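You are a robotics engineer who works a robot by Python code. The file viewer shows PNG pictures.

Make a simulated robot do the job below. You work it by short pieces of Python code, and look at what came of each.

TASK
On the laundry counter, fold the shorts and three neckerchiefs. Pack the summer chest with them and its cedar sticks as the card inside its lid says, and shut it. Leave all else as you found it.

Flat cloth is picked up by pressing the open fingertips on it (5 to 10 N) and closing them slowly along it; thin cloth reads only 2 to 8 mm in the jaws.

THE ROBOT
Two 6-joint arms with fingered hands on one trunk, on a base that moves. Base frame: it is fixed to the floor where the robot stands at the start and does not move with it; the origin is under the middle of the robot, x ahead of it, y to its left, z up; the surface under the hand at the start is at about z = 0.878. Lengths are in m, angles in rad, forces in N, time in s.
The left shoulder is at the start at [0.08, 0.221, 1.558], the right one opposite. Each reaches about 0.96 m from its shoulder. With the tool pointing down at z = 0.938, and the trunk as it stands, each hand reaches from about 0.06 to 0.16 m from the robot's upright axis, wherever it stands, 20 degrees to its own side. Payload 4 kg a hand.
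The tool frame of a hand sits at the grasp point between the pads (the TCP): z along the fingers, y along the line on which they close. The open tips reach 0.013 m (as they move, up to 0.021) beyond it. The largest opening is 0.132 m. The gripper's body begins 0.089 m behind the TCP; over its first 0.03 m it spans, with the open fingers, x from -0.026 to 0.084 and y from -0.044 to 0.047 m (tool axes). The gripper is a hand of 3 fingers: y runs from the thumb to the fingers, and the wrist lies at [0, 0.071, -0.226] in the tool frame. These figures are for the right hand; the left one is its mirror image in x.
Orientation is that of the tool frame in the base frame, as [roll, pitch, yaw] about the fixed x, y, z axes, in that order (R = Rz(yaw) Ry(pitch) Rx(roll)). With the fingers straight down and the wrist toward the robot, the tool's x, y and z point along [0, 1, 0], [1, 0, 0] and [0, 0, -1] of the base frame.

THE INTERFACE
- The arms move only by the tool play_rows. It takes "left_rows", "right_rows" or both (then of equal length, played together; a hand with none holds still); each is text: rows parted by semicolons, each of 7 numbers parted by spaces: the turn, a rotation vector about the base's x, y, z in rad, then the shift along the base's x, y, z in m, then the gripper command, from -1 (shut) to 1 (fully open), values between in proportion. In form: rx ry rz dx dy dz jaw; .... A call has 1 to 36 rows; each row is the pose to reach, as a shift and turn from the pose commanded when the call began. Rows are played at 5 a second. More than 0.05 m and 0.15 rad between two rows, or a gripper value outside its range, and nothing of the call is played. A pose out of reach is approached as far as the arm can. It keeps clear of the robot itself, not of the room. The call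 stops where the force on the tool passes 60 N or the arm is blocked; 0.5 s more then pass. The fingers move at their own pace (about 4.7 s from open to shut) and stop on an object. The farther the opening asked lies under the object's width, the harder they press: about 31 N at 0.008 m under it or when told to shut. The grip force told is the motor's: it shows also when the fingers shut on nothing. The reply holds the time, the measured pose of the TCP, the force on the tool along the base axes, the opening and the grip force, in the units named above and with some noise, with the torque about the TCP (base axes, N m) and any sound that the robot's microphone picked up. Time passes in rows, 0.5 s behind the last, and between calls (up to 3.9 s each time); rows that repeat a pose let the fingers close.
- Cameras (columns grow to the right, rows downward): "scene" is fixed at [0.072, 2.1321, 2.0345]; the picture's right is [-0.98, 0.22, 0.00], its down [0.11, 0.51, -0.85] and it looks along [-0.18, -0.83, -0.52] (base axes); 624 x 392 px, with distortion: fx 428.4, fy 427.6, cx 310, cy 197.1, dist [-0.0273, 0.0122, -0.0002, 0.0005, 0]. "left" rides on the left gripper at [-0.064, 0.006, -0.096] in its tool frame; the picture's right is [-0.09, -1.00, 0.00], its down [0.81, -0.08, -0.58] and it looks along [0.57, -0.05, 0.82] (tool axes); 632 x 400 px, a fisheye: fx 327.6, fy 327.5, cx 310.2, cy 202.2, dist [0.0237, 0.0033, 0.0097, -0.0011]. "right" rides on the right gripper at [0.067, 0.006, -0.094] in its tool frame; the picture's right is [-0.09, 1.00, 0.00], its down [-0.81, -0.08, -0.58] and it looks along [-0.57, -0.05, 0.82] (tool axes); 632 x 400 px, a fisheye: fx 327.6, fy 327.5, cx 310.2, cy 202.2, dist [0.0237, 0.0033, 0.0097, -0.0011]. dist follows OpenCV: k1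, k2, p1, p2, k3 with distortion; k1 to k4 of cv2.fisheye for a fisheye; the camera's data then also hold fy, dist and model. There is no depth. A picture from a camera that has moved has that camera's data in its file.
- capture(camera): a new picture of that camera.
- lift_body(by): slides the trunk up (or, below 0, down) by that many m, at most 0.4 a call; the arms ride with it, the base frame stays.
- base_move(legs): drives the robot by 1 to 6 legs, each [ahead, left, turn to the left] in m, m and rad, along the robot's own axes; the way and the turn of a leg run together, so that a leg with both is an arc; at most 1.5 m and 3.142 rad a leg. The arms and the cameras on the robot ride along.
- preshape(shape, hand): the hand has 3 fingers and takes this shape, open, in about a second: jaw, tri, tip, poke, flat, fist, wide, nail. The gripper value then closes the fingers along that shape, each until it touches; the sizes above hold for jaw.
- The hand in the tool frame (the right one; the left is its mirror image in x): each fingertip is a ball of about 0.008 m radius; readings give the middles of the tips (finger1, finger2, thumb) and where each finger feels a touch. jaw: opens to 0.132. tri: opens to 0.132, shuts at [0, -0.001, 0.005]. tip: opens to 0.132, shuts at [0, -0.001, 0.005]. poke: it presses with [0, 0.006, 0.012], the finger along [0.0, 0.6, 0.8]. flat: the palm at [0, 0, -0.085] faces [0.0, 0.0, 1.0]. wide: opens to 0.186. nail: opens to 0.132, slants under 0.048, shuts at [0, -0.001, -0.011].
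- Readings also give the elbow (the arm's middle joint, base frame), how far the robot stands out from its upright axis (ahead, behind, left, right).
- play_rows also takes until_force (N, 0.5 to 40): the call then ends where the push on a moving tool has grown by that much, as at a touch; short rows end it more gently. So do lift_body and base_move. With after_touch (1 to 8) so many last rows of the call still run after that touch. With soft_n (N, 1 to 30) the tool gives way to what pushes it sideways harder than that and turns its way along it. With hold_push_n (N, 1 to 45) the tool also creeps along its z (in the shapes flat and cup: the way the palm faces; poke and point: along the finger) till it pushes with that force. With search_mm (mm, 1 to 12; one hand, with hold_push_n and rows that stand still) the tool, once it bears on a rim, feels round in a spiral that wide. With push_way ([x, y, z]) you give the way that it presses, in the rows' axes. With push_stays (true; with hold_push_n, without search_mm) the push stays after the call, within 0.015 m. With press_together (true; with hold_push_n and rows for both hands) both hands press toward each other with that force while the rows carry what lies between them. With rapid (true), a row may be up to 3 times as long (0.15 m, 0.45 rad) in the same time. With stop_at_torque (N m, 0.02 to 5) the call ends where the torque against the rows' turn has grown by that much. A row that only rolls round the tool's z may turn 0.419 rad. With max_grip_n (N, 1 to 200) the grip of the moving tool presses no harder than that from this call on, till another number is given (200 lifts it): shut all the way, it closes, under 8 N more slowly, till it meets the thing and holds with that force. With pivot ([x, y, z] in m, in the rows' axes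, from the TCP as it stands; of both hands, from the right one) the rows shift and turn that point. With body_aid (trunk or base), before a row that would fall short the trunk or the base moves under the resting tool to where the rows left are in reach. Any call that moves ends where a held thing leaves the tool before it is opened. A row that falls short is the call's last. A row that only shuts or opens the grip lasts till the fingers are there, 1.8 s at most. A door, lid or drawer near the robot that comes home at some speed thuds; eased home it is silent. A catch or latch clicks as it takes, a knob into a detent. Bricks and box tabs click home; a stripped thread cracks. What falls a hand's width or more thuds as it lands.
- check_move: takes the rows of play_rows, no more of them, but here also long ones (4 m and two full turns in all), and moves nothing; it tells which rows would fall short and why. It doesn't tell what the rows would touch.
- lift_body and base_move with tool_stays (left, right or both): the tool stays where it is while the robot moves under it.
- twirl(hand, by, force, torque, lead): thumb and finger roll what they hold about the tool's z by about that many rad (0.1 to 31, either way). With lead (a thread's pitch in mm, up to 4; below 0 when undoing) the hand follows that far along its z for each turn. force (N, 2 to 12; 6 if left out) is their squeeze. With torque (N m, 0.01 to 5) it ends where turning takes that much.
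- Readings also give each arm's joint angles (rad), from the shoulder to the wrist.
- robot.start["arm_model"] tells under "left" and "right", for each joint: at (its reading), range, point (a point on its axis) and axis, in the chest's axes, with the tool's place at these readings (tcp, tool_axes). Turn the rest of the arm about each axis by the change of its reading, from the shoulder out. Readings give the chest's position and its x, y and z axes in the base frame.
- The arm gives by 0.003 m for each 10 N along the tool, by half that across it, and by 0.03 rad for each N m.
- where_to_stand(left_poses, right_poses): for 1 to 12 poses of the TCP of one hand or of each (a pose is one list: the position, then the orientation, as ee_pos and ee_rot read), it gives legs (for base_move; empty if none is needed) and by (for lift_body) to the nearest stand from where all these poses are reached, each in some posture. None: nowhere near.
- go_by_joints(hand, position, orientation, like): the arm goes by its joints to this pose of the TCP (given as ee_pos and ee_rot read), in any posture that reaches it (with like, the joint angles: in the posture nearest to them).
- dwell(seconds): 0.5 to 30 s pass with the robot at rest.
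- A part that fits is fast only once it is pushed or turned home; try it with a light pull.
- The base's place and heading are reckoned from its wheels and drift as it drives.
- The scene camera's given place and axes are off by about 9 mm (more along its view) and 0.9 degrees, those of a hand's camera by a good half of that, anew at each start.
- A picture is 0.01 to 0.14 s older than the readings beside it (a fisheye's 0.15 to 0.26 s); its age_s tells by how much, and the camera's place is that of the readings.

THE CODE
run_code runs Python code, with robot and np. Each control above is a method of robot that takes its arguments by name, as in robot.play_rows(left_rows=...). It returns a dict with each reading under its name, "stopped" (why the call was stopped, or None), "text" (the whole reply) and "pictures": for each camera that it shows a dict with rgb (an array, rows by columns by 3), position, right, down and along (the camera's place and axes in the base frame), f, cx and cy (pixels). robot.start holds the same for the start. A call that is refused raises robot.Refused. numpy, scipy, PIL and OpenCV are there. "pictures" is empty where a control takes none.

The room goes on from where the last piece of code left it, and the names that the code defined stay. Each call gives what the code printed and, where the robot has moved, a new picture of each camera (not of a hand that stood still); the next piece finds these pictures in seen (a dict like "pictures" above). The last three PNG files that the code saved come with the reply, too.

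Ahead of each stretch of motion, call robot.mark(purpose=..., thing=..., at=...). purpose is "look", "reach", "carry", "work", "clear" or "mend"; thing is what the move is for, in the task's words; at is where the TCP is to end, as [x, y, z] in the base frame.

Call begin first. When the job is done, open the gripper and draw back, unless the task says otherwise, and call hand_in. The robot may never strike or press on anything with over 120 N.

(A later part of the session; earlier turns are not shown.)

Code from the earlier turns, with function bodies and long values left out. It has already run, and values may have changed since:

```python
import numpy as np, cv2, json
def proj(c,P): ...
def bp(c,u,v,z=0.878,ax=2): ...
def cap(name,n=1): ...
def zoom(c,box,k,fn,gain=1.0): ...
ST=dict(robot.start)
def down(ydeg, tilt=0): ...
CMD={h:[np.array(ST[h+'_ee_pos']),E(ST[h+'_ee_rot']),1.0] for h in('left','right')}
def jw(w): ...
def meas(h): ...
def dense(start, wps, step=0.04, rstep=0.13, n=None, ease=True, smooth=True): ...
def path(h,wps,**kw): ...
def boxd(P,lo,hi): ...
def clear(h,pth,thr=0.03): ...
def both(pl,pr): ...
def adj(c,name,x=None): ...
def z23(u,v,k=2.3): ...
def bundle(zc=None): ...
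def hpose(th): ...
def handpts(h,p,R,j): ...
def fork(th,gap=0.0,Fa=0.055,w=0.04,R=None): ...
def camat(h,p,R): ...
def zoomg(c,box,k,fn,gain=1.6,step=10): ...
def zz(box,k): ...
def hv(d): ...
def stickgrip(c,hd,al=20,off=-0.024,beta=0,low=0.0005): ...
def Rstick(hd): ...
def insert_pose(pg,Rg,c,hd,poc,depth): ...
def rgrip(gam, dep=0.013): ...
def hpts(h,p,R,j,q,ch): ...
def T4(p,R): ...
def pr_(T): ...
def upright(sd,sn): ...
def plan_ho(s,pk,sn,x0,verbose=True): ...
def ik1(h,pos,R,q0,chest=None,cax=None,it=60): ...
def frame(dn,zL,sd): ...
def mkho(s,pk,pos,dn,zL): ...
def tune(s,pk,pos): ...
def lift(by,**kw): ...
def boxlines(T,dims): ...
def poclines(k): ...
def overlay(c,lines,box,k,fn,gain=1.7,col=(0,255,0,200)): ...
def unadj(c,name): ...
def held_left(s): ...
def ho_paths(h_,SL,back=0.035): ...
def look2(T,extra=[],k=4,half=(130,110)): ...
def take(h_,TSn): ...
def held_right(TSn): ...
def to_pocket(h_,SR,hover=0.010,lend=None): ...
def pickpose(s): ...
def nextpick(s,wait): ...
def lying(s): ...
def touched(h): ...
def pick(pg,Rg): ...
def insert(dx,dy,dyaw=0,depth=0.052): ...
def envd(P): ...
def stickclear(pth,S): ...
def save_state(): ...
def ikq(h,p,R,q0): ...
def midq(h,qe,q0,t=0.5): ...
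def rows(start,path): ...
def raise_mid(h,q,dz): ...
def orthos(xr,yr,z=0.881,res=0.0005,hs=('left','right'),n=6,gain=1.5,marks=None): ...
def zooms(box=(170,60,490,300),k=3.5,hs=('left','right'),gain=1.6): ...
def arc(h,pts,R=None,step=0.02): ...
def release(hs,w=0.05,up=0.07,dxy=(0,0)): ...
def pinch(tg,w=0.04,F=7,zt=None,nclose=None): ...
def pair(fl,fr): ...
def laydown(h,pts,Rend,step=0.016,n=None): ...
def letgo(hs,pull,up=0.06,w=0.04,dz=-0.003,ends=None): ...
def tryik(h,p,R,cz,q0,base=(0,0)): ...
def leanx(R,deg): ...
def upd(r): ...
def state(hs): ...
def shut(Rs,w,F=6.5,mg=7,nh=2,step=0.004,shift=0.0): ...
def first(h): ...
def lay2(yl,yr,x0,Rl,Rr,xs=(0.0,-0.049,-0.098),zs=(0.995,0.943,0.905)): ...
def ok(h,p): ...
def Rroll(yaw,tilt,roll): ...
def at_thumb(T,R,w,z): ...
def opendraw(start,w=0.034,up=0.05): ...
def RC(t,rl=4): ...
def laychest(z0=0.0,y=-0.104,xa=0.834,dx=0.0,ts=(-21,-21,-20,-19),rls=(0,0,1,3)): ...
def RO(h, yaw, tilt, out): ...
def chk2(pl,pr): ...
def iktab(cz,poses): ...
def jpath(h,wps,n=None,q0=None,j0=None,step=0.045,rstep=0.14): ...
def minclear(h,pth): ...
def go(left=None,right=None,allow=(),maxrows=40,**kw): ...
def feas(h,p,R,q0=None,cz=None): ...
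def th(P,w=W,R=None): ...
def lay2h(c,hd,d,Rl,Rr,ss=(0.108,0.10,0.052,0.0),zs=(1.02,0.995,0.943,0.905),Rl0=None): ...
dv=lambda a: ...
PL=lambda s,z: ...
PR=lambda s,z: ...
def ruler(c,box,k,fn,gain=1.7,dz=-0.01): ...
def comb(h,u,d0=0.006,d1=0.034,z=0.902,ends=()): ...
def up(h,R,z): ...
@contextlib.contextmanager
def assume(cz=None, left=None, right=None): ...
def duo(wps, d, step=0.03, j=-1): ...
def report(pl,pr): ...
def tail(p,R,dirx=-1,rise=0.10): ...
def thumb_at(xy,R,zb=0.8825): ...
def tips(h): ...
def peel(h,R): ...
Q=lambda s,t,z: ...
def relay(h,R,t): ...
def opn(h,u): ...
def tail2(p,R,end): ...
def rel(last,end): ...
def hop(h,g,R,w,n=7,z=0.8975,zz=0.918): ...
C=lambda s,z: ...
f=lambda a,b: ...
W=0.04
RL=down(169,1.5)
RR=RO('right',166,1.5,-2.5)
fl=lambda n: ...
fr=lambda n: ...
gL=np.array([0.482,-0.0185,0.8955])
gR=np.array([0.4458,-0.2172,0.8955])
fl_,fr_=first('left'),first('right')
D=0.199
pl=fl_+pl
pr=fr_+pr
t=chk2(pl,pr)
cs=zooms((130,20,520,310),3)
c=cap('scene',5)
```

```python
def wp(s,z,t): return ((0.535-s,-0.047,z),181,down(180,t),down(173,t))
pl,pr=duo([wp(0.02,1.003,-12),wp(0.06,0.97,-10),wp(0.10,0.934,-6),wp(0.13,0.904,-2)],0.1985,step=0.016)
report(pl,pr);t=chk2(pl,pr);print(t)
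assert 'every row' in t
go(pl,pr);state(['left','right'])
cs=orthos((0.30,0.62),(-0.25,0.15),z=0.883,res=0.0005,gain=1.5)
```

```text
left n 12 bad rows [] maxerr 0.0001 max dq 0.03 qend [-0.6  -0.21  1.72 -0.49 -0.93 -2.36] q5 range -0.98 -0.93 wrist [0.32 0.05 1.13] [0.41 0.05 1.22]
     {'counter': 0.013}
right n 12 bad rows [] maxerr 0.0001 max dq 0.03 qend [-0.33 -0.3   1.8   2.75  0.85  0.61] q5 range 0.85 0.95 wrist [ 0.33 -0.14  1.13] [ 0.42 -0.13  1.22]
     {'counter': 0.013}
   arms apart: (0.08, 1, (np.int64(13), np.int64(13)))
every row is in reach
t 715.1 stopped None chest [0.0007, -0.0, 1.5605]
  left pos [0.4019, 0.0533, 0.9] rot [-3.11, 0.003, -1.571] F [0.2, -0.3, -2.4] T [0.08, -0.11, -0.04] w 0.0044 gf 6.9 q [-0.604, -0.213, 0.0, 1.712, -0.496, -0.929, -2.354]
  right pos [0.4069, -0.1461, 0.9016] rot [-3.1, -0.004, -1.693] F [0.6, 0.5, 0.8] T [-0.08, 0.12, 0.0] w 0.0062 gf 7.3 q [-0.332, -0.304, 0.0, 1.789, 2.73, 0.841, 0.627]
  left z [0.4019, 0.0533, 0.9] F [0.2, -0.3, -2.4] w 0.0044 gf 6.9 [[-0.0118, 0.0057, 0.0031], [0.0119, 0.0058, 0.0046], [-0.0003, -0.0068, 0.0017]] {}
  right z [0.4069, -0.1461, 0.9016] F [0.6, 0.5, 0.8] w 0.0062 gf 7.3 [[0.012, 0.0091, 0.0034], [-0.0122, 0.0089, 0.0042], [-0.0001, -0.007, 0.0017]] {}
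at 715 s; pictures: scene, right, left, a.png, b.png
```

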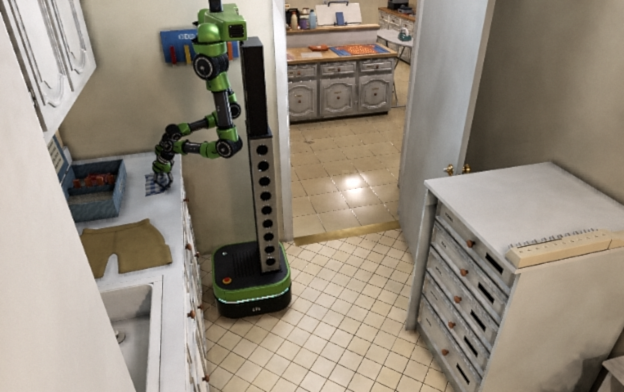

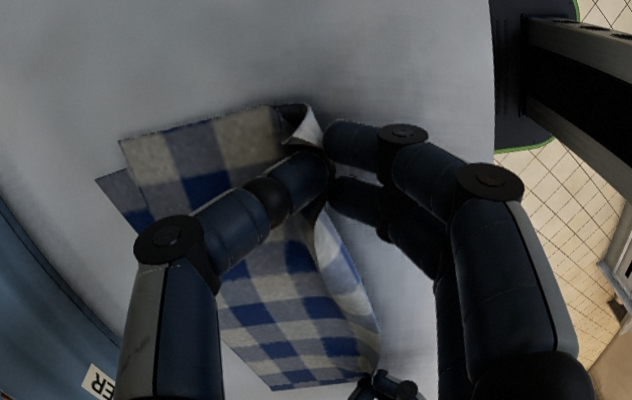

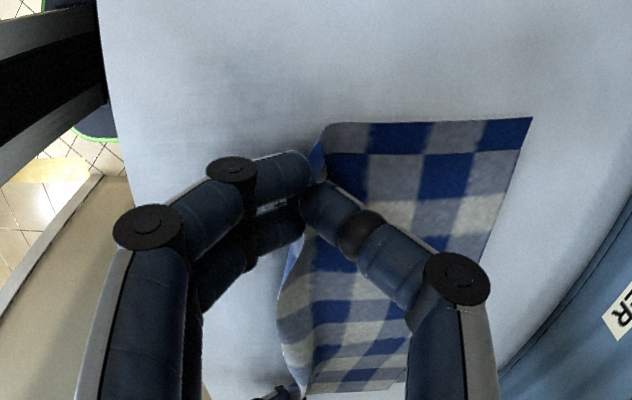

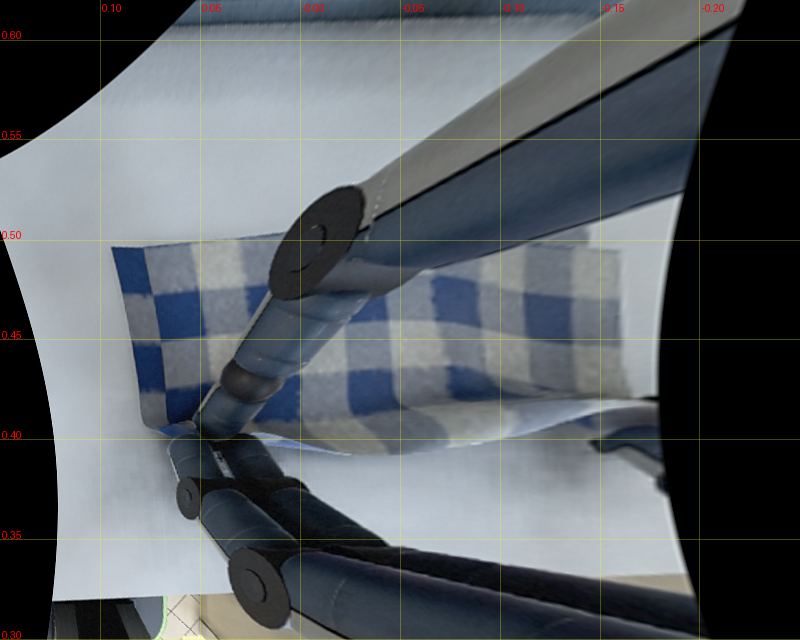

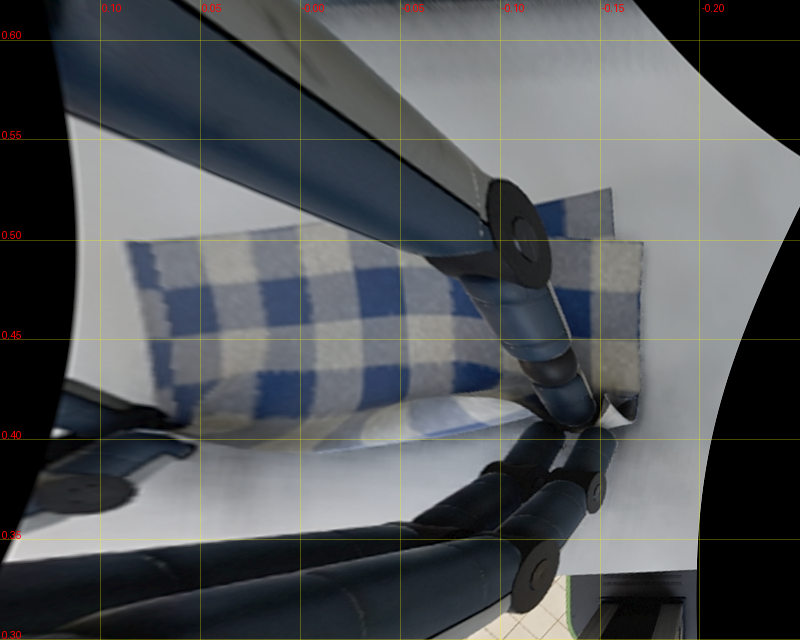

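```python
robot.mark(purpose='clear',thing='blue neckerchief',at=[0.452,-0.04,0.938])
pl=comb('left',(-1,0),z=0.9015,d1=0.028,ends=[(np.array([0.42,0.15,0.996]),down(184,1.5),jw(0.06))])
pr=comb('right',(-1,0),z=0.9015,d1=0.028,ends=[(np.array([0.41,-0.10,0.965]),down(140,0.5),jw(0.08)),(np.array([0.452,-0.042,0.94]),down(98,0.5),1)])
N=max(len(pl),len(pr));pl+= [pl[-1]]*(N-len(pl));pr+=[pr[-1]]*(N-len(pr))
report(pl,pr);t=chk2(pl,pr);print(t)
assert 'every row' in t
go(pl,pr)
cs=orthos((0.30,0.62),(-0.25,0.17),z=0.883,res=0.0005,gain=1.5)
```

```text
left n 19 bad rows [] maxerr 0.0001 max dq 0.13 qend [-0.27 -0.25  2.04 -0.23 -1.15 -2.78] q5 range -1.15 -0.93 wrist [0.29 0.05 1.12] [0.36 0.15 1.22]
     {'counter': 0.01}
right n 19 bad rows [] maxerr 0.0001 max dq 0.13 qend [-0.6   0.16  1.44  2.5   1.88  1.92] q5 range 0.85 1.88 wrist [ 0.29 -0.14  1.12] [0.44 0.03 1.19]
     {'counter': 0.01}
   arms apart: (0.039, 18, (np.int64(12), np.int64(13)))
every row is in reach
t 719.3 stopped None chest [0.0015, 0.0005, 1.5605]
  left pos [0.4187, 0.1518, 0.9921] rot [3.114, 0.003, -1.506] F [0.0, -0.1, -2.6] T [0.02, -0.13, -0.05] w 0.0591 gf 0.1 q [-0.265, -0.258, 0.0, 2.032, -0.227, -1.141, -2.786]
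  right pos [0.4525, -0.0418, 0.9381] rot [3.14, -0.003, -2.999] F [0.1, 0.2, 0.5] T [-0.04, 0.02, 0.0] w 0.132 gf 0.1 q [-0.6, 0.157, 0.0, 1.431, 2.496, 1.873, 1.92]
at 719 s; pictures: scene, right, left, a.png, b.png
```

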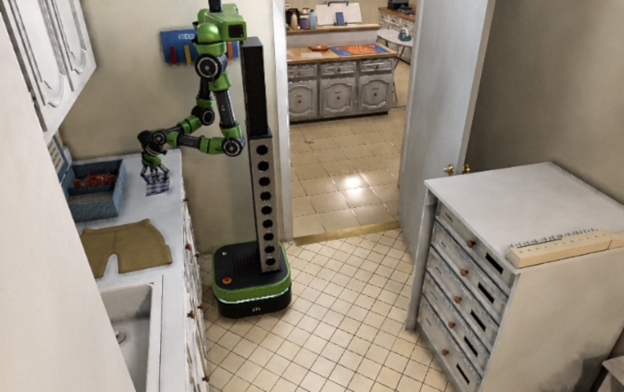

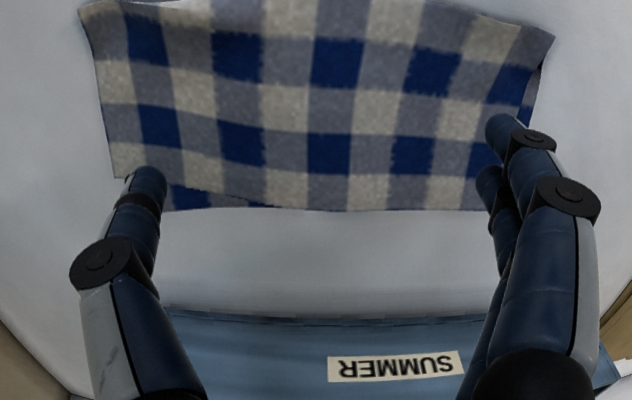

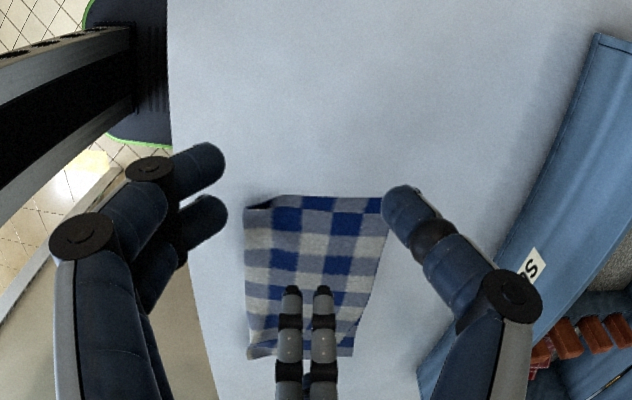

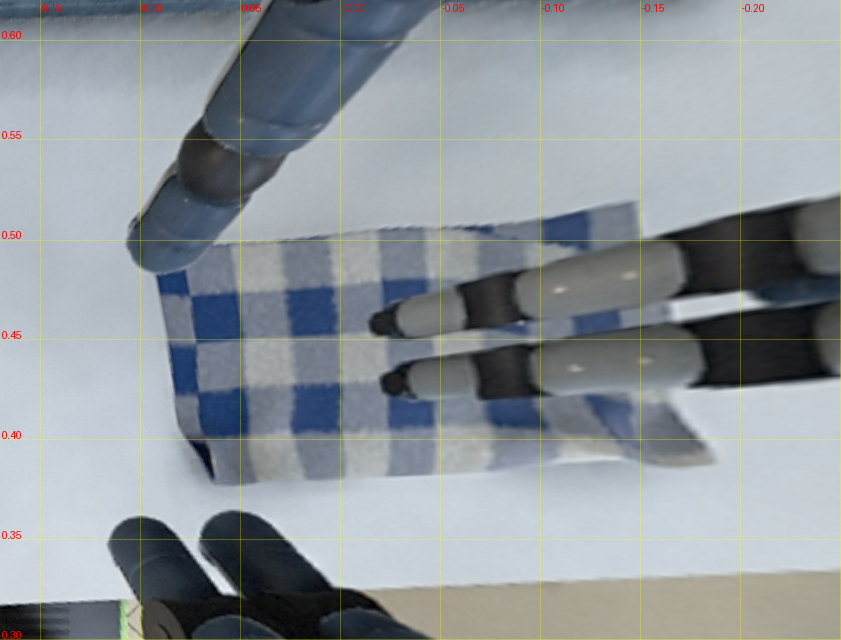

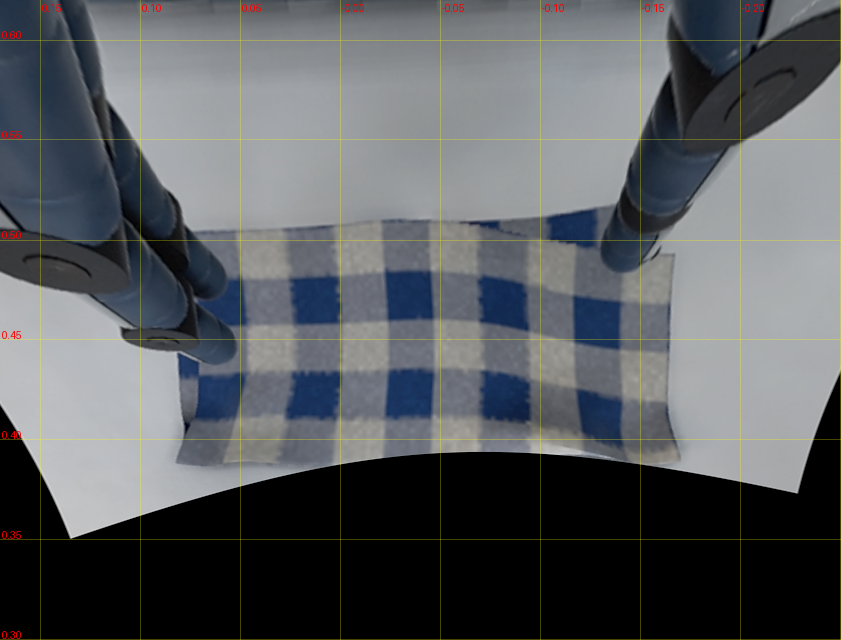

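```python
p0=np.array([0.449,-0.042,0.8945]);R0=down(97.5,0.5)
pa=path('right',[(p0,R0,1)],step=0.02)
with assume(None,None,pa):
    pb=[(p0,R0,1)]*2+dense((p0,R0,1),[(np.array([0.476,-0.048,0.8945]),down(178,0.5),1)],rstep=0.085)
    report(None,pb)
report(None,pa)
t=robot.check_move(right_rows=rows(CMD['right'],pa+pb))['text'];print(t[:100]);assert 'every row' in t
robot.mark(purpose='work',thing='blue neckerchief',at=[0.476,-0.048,0.8945])
go(right=pa)
r=go(right=pb,hold_push_n=3)
cs=orthos((0.30,0.64),(-0.22,0.14),z=0.884,res=0.0005)
```

```text
right n 20 bad rows [] maxerr 0.0002 max dq 0.11 qend [-0.49 -0.01  1.51  2.73  0.92  0.68] q5 range 0.92 1.77 wrist [ 0.41 -0.05  1.12] [0.44 0.03 1.12]
     {'counter': 0.004}
right n 4 bad rows [] maxerr 0.0001 max dq 0.05 qend [-0.6   0.17  1.29  2.52  1.77  2.01] q5 range 1.77 1.86 wrist [0.44 0.03 1.12] [0.44 0.03 1.16]
     {'counter': 0.004}
every row is in reach
right fingertips at the last pose, as now bent (base frame): [[0.402, -0.057, 
t 720.5 stopped None chest [0.0012, 0.0004, 1.5605]
  right pos [0.4494, -0.0415, 0.8922] rot [3.14, -0.007, -3.007] F [0.0, 0.6, 1.9] T [-0.13, 0.04, -0.01] w 0.132 gf 0.1 q [-0.604, 0.176, 0.0, 1.271, 2.52, 1.77, 2.014]
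t 725.3 stopped None chest [0.0008, 0.0002, 1.5605]
  right pos [0.4762, -0.0479, 0.8917] rot [3.141, -0.007, -1.602] F [-0.2, -0.2, 3.2] T [-0.03, -0.06, -0.06] w 0.1318 gf 0.0 q [-0.497, -0.014, 0.0, 1.499, 2.71, 0.906, 0.695]
at 725 s; pictures: scene, right, a.png, b.png
```

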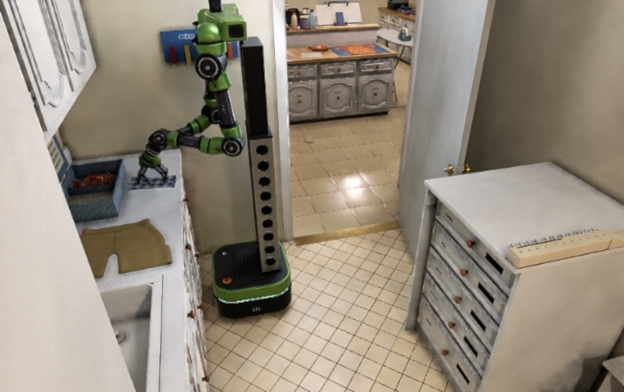

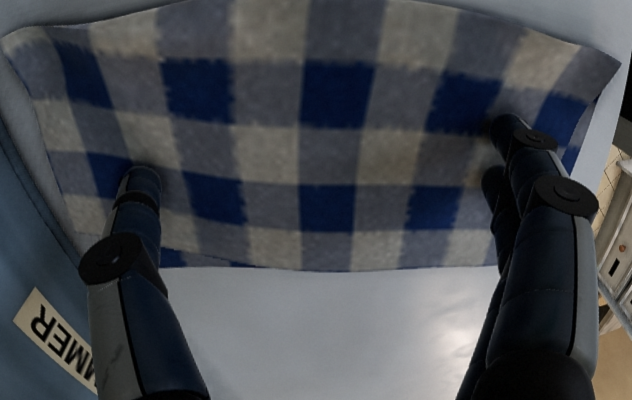

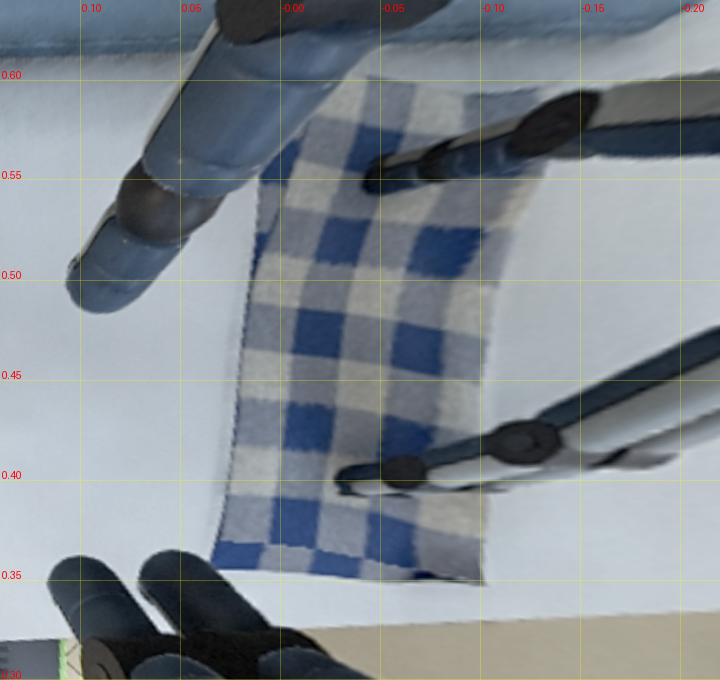

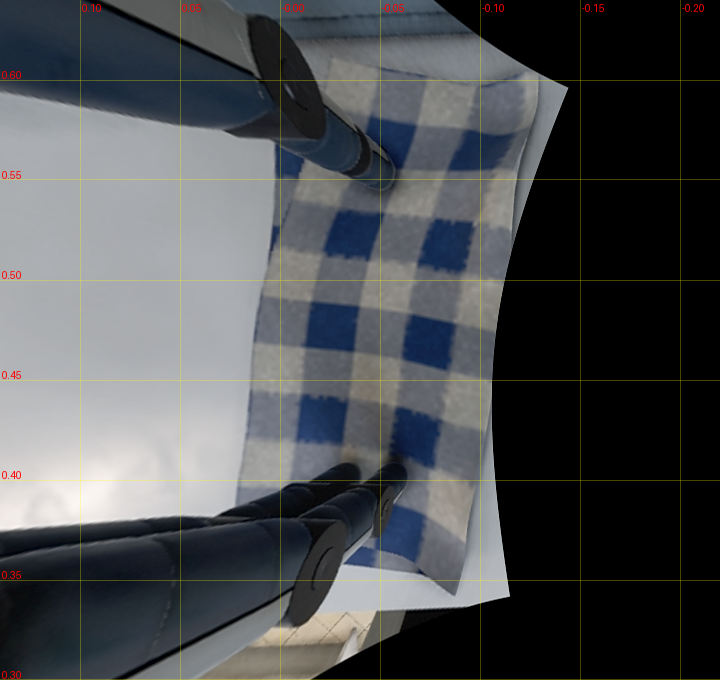

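```python
gL=np.array([0.486,-0.0125,0.8975]);gR=np.array([0.477,-0.0888,0.8975]);W=0.066
RL=RO('left',172,1.5,6.5);RR=RO('right',170,1.5,1.5)
pR,R0,_=CMD['right']
fl=lambda n:path('left',[(np.array([0.462,0.055,0.965]),RO('left',177,1.5,5),jw(W)),(gL+[0,0.002,0.028],RL,jw(W)),(gL,RL,jw(W))],n=n,step=0.025)
fr=lambda n:path('right',[(pR+[0,0,0.016],R0,0.9),(gR+[0.0,0.004,0.026],RR,jw(0.085)),(gR+[0,0,0.016],RR,jw(W)),(gR,RR,jw(W))],n=n,step=0.009)
pl,pr=pair(fl,fr)
report(pl,pr);t=chk2(pl,pr);print(t);assert 'every row' in t
robot.mark(purpose='reach',thing='blue neckerchief',at=gL.tolist())
go(pl,pr)
state(['left','right'])
cs=zooms((130,40,520,330),3)
```

```text
left n 11 bad rows [] maxerr 0.0000 max dq 0.08 qend [-0.52  0.06  1.43 -0.2  -0.84 -2.63] q5 range -1.15 -0.84 wrist [0.36 0.02 1.12] [0.43 0.14 1.22]
     {'counter': 0.006}
right n 11 bad rows [] maxerr 0.0002 max dq 0.03 qend [-0.39 -0.04  1.55  2.74  0.95  0.72] q5 range 0.92 1.02 wrist [ 0.41 -0.08  1.12] [ 0.41 -0.04  1.15]
     {'counter': 0.006}
   arms apart: (0.002, 10, (np.int64(13), np.int64(13)))
every row is in reach
t 728.0 stopped None chest [0.0011, -0.0001, 1.5606]
  left pos [0.4849, -0.0109, 0.8942] rot [3.11, -0.11, -1.707] F [-0.1, -0.5, 0.1] T [0.03, -0.2, -0.05] w 0.0651 gf 0.0 q [-0.524, 0.059, 0.0, 1.424, -0.209, -0.834, -2.628]
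  right pos [0.4774, -0.0892, 0.8966] rot [3.112, 0.028, -1.744] F [0.0, 0.3, 0.7] T [-0.06, 0.0, 0.01] w 0.0655 gf 0.1 q [-0.389, -0.047, 0.0, 1.553, 2.745, 0.946, 0.714]
  left z [0.4849, -0.0109, 0.8942] F [-0.1, -0.5, 0.1] w 0.0651 gf 0.0 [[-0.0124, 0.0401, 0.0043], [0.0119, 0.0401, 0.0051], [0.0002, -0.042, 0.004]] {}
  right z [0.4774, -0.0892, 0.8966] F [0.0, 0.3, 0.7] w 0.0655 gf 0.1 [[0.0121, 0.0409, 0.0053], [-0.012, 0.0409, 0.0051], [-0.0001, -0.043, 0.0041]] {}
at 728 s; pictures: scene, right, left, a.png, b.png
```

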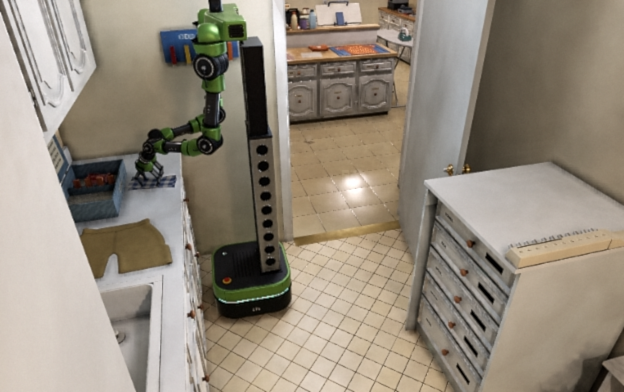

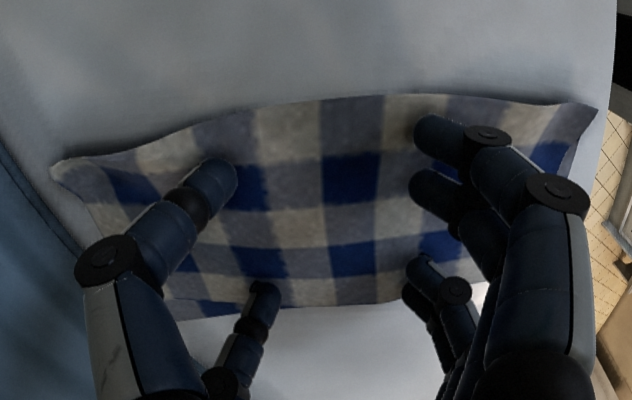

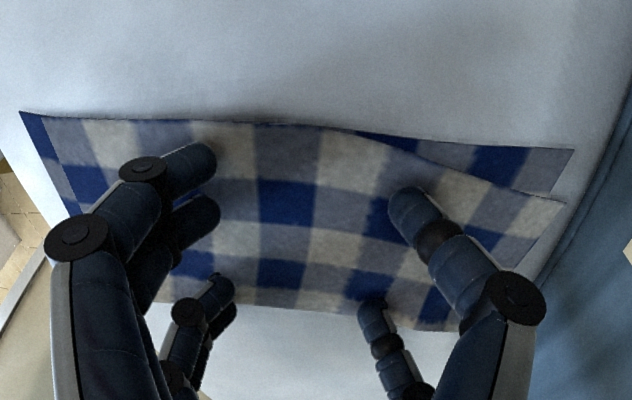

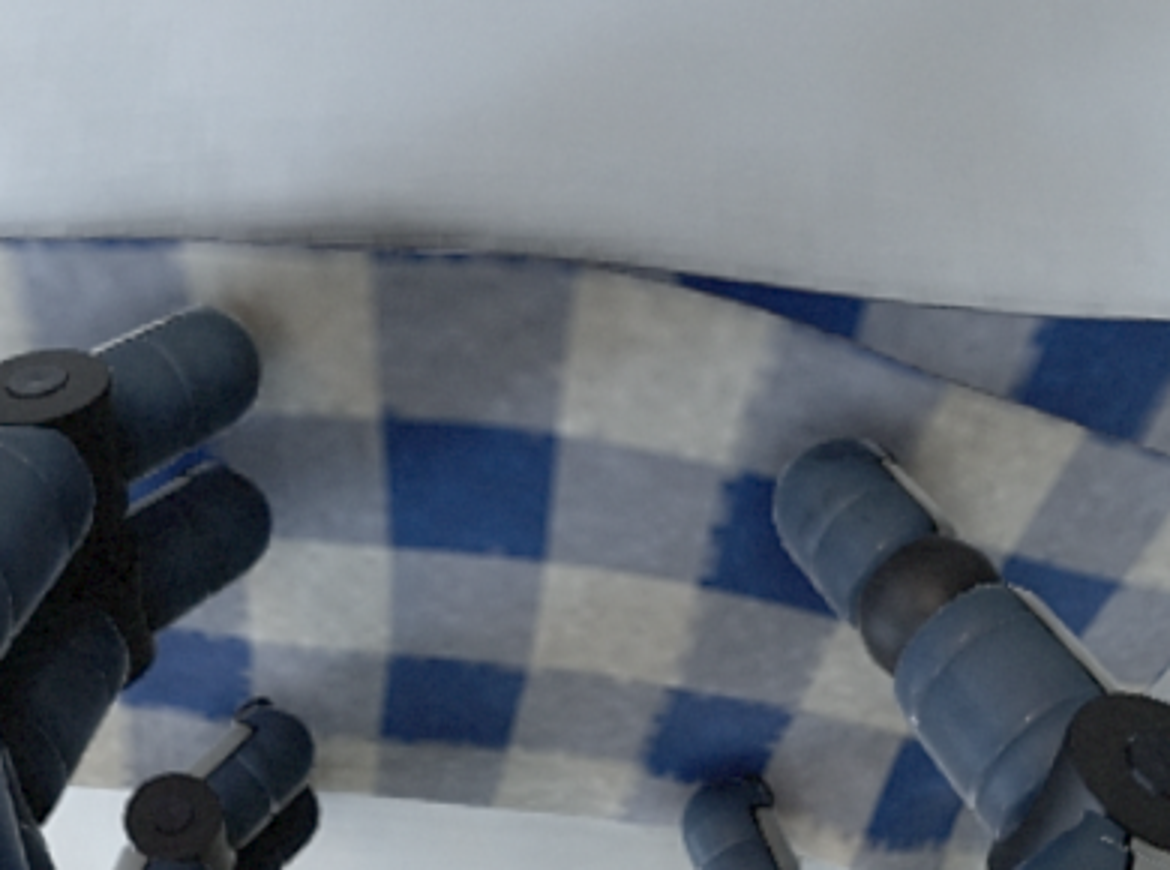

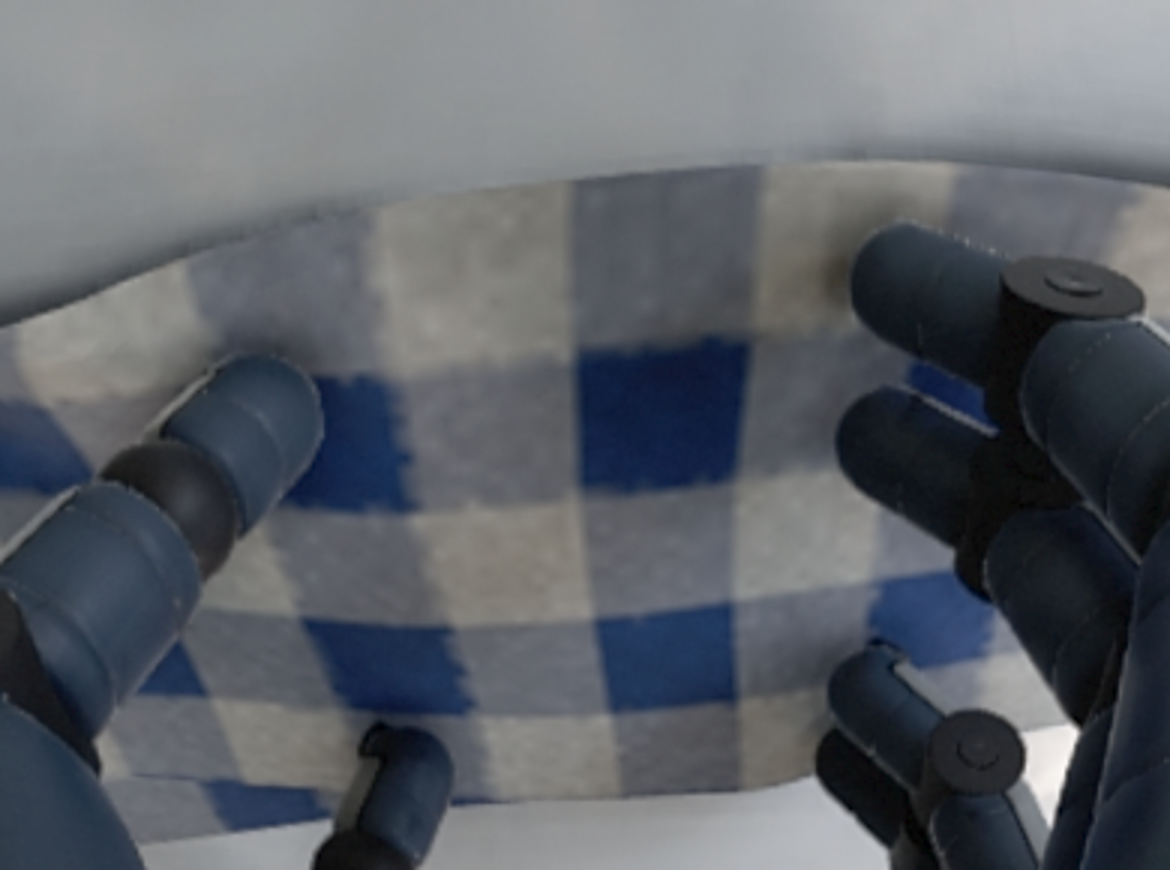

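```python
robot.mark(purpose='work',thing='blue neckerchief',at=[0.485,-0.012,1.008])
shut({'left':RL,'right':RR},W,F=6.5,mg=7,nh=2)
cs=zooms((130,20,520,310),3)
print(ST['left_opening'] if 'left_opening' in ST else [k for k in ST if 'left' in k])
```

```text
stopped: None
  left z [0.4847, -0.0119, 0.8913] F [-2.1, -0.1, 6.9] w 0.0143 gf 6.9 [[-0.0119, 0.0109, 0.0017], [0.0118, 0.0096, 0.0027], [-0.0003, -0.0087, 0.0012]] {'left_mean force': [-0.8, 0.21, 6.03]}
  right z [0.4766, -0.0881, 0.8914] F [0.1, 1.0, 5.3] w 0.0122 gf 6.9 [[0.0121, 0.0128, 0.0043], [-0.0115, 0.0103, 0.0044], [0.0001, -0.01, 0.0012]] {'right_mean force': [0.25, 0.26, 5.74]}
['left_ee_pos', 'left_ee_rot', 'left_ft_force', 'left_wrist_torque', 'left_grip_width', 'left_gripper_force', 'left_shape', 'left_fingertips', 'left_joint angles', 'left_elbow', 'trunk travel left (down, up)', "left joints allow a turn about the tool's z of", 'stopped in row 7 (left hand)', 'stopped in row 9 (left hand)', 'stopped in row 4 (left hand)', 'stopped in row 5 (left hand)', 'stopped in row 6 (left hand)', 'left_still pressing with', 'left_mean force']
at 736 s; pictures: scene, right, left, a.png, b.png
```

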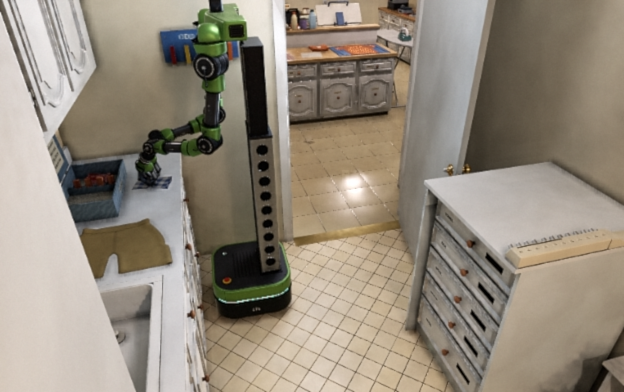

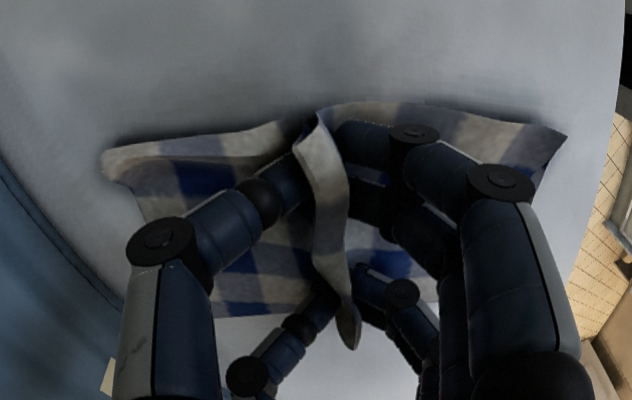

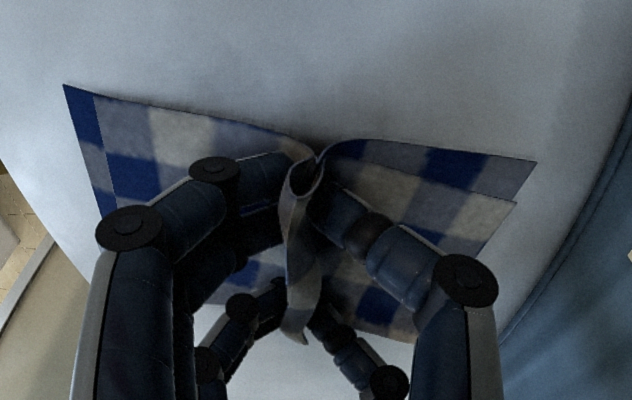

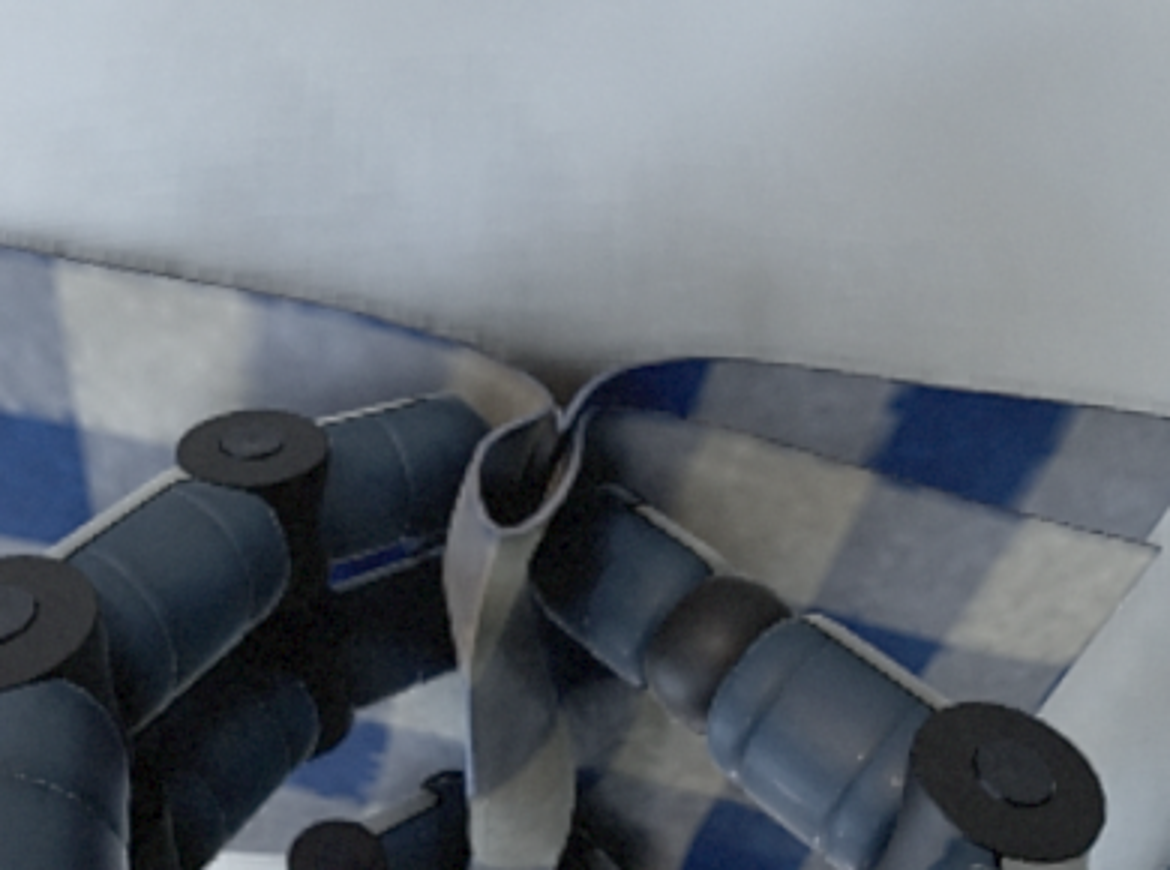

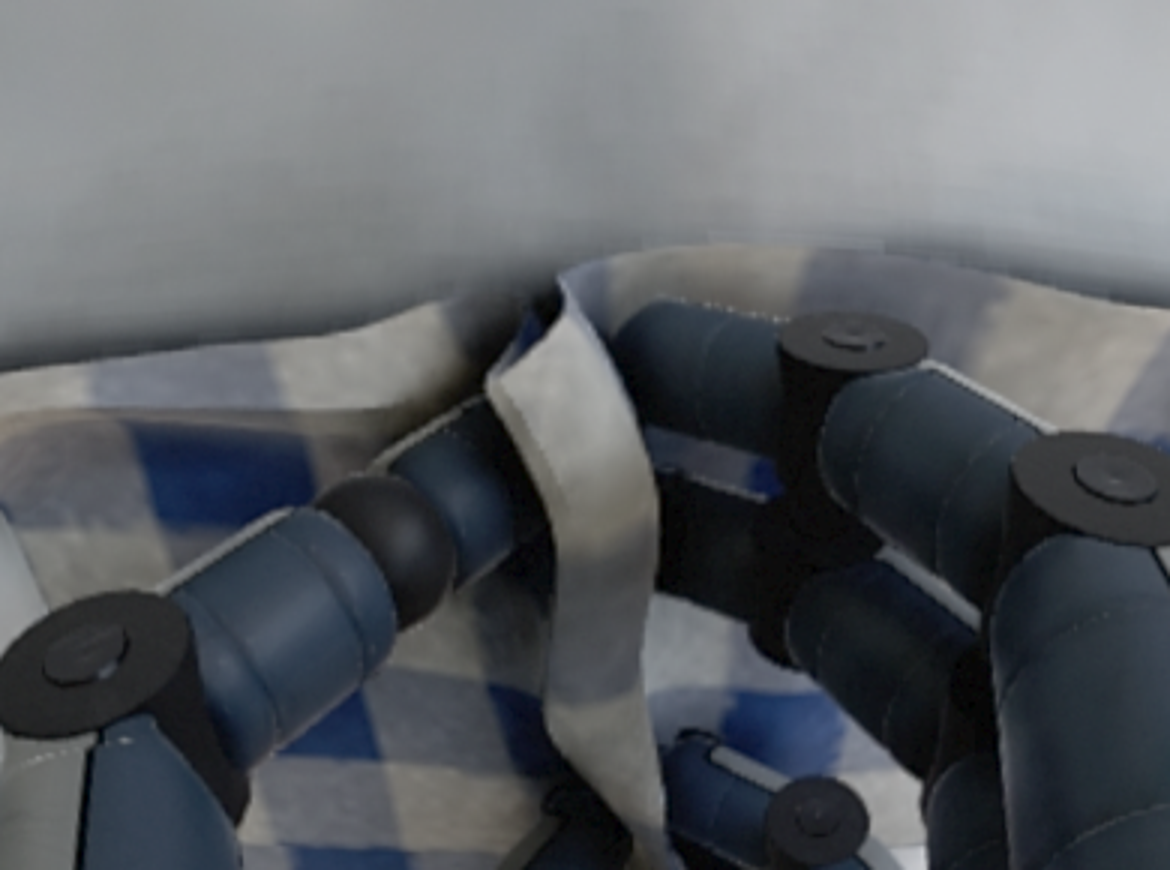

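```python
fl_,fr_=first('left'),first('right');D=0.0755
with assume(None,fl_,fr_):
    c0=(CMD['left'][0]+CMD['right'][0])/2
    al,ar=duo([(np.r_[c0[:2],1.0],174,RL,RR)],D,step=0.018)
    al=al[:-1];ar=ar[:-1]
    with assume(None,al,ar):
        pl,pr=duo([((0.50,-0.058,1.085),174,RO('left',172,-5,6),RO('right',169,-5,1.5)),
           ((0.60,-0.088,1.14),174,RO('left',172,-14,6),RO('right',168,-14,0.5)),
           ((0.70,-0.10,1.145),175,RO('left',173,-20,6),down(170,-20)),
           ((0.805,-0.099,1.14),177,RO('left',175,-20,6.5),down(171,-20))],D,step=0.03)
pl=fl_+al+pl;pr=fr_+ar+pr
report(pl,pr);t=chk2(pl,pr);print(t)
assert 'every row' in t
robot.mark(purpose='carry',thing='blue neckerchief',at=[0.739,-0.065,0.945])
go(pl,pr,allow=('counter',));state(['left','right'])
cs=zooms((130,0,520,290),3)
```

```text
left n 24 bad rows [] maxerr 0.0001 max dq 0.16 qend [-0.39  0.79  0.9  -0.29 -0.67 -2.68] q5 range -1.25 -0.67 wrist [ 0.42 -0.02  1.12] [0.67 0.02 1.34]
     {'counter': 0.0}
right n 24 bad rows [] maxerr 0.0001 max dq 0.14 qend [-0.18  0.63  1.19  2.75  0.84  0.45] q5 range 0.84 1.35 wrist [ 0.41 -0.11  1.12] [ 0.66 -0.08  1.34]
     {'counter': 0.001}
   arms apart: (-0.013, 20, (np.int64(13), np.int64(13)))
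every row is in reach
t 741.2 stopped None chest [0.0023, -0.0002, 1.5605]
  left pos [0.8064, -0.0606, 1.136] rot [-2.785, -0.106, -1.705] F [-0.5, -1.1, -3.3] T [0.08, -0.41, 0.01] w 0.0078 gf 6.8 q [-0.393, 0.768, 0.0, 0.93, -0.283, -0.667, -2.697]
  right pos [0.8029, -0.1377, 1.1365] rot [-2.794, -0.002, -1.73] F [-0.2, 0.6, 0.7] T [-0.08, 0.02, -0.03] w 0.0092 gf 7.3 q [-0.182, 0.618, 0.0, 1.204, 2.744, 0.841, 0.449]
  left z [0.8064, -0.0606, 1.136] F [-0.5, -1.1, -3.3] w 0.0078 gf 6.8 [[-0.0117, 0.0087, 0.004], [0.0124, 0.0092, 0.0043], [-0.0005, -0.008, 0.0022]] {}
  right z [0.8029, -0.1377, 1.1365] F [-0.2, 0.6, 0.7] w 0.0092 gf 7.3 [[0.012, 0.0099, 0.0047], [-0.0127, 0.0079, 0.0044], [-0.0001, -0.0077, 0.0012]] {}
at 742 s; pictures: scene, right, left, a.png, b.png
```

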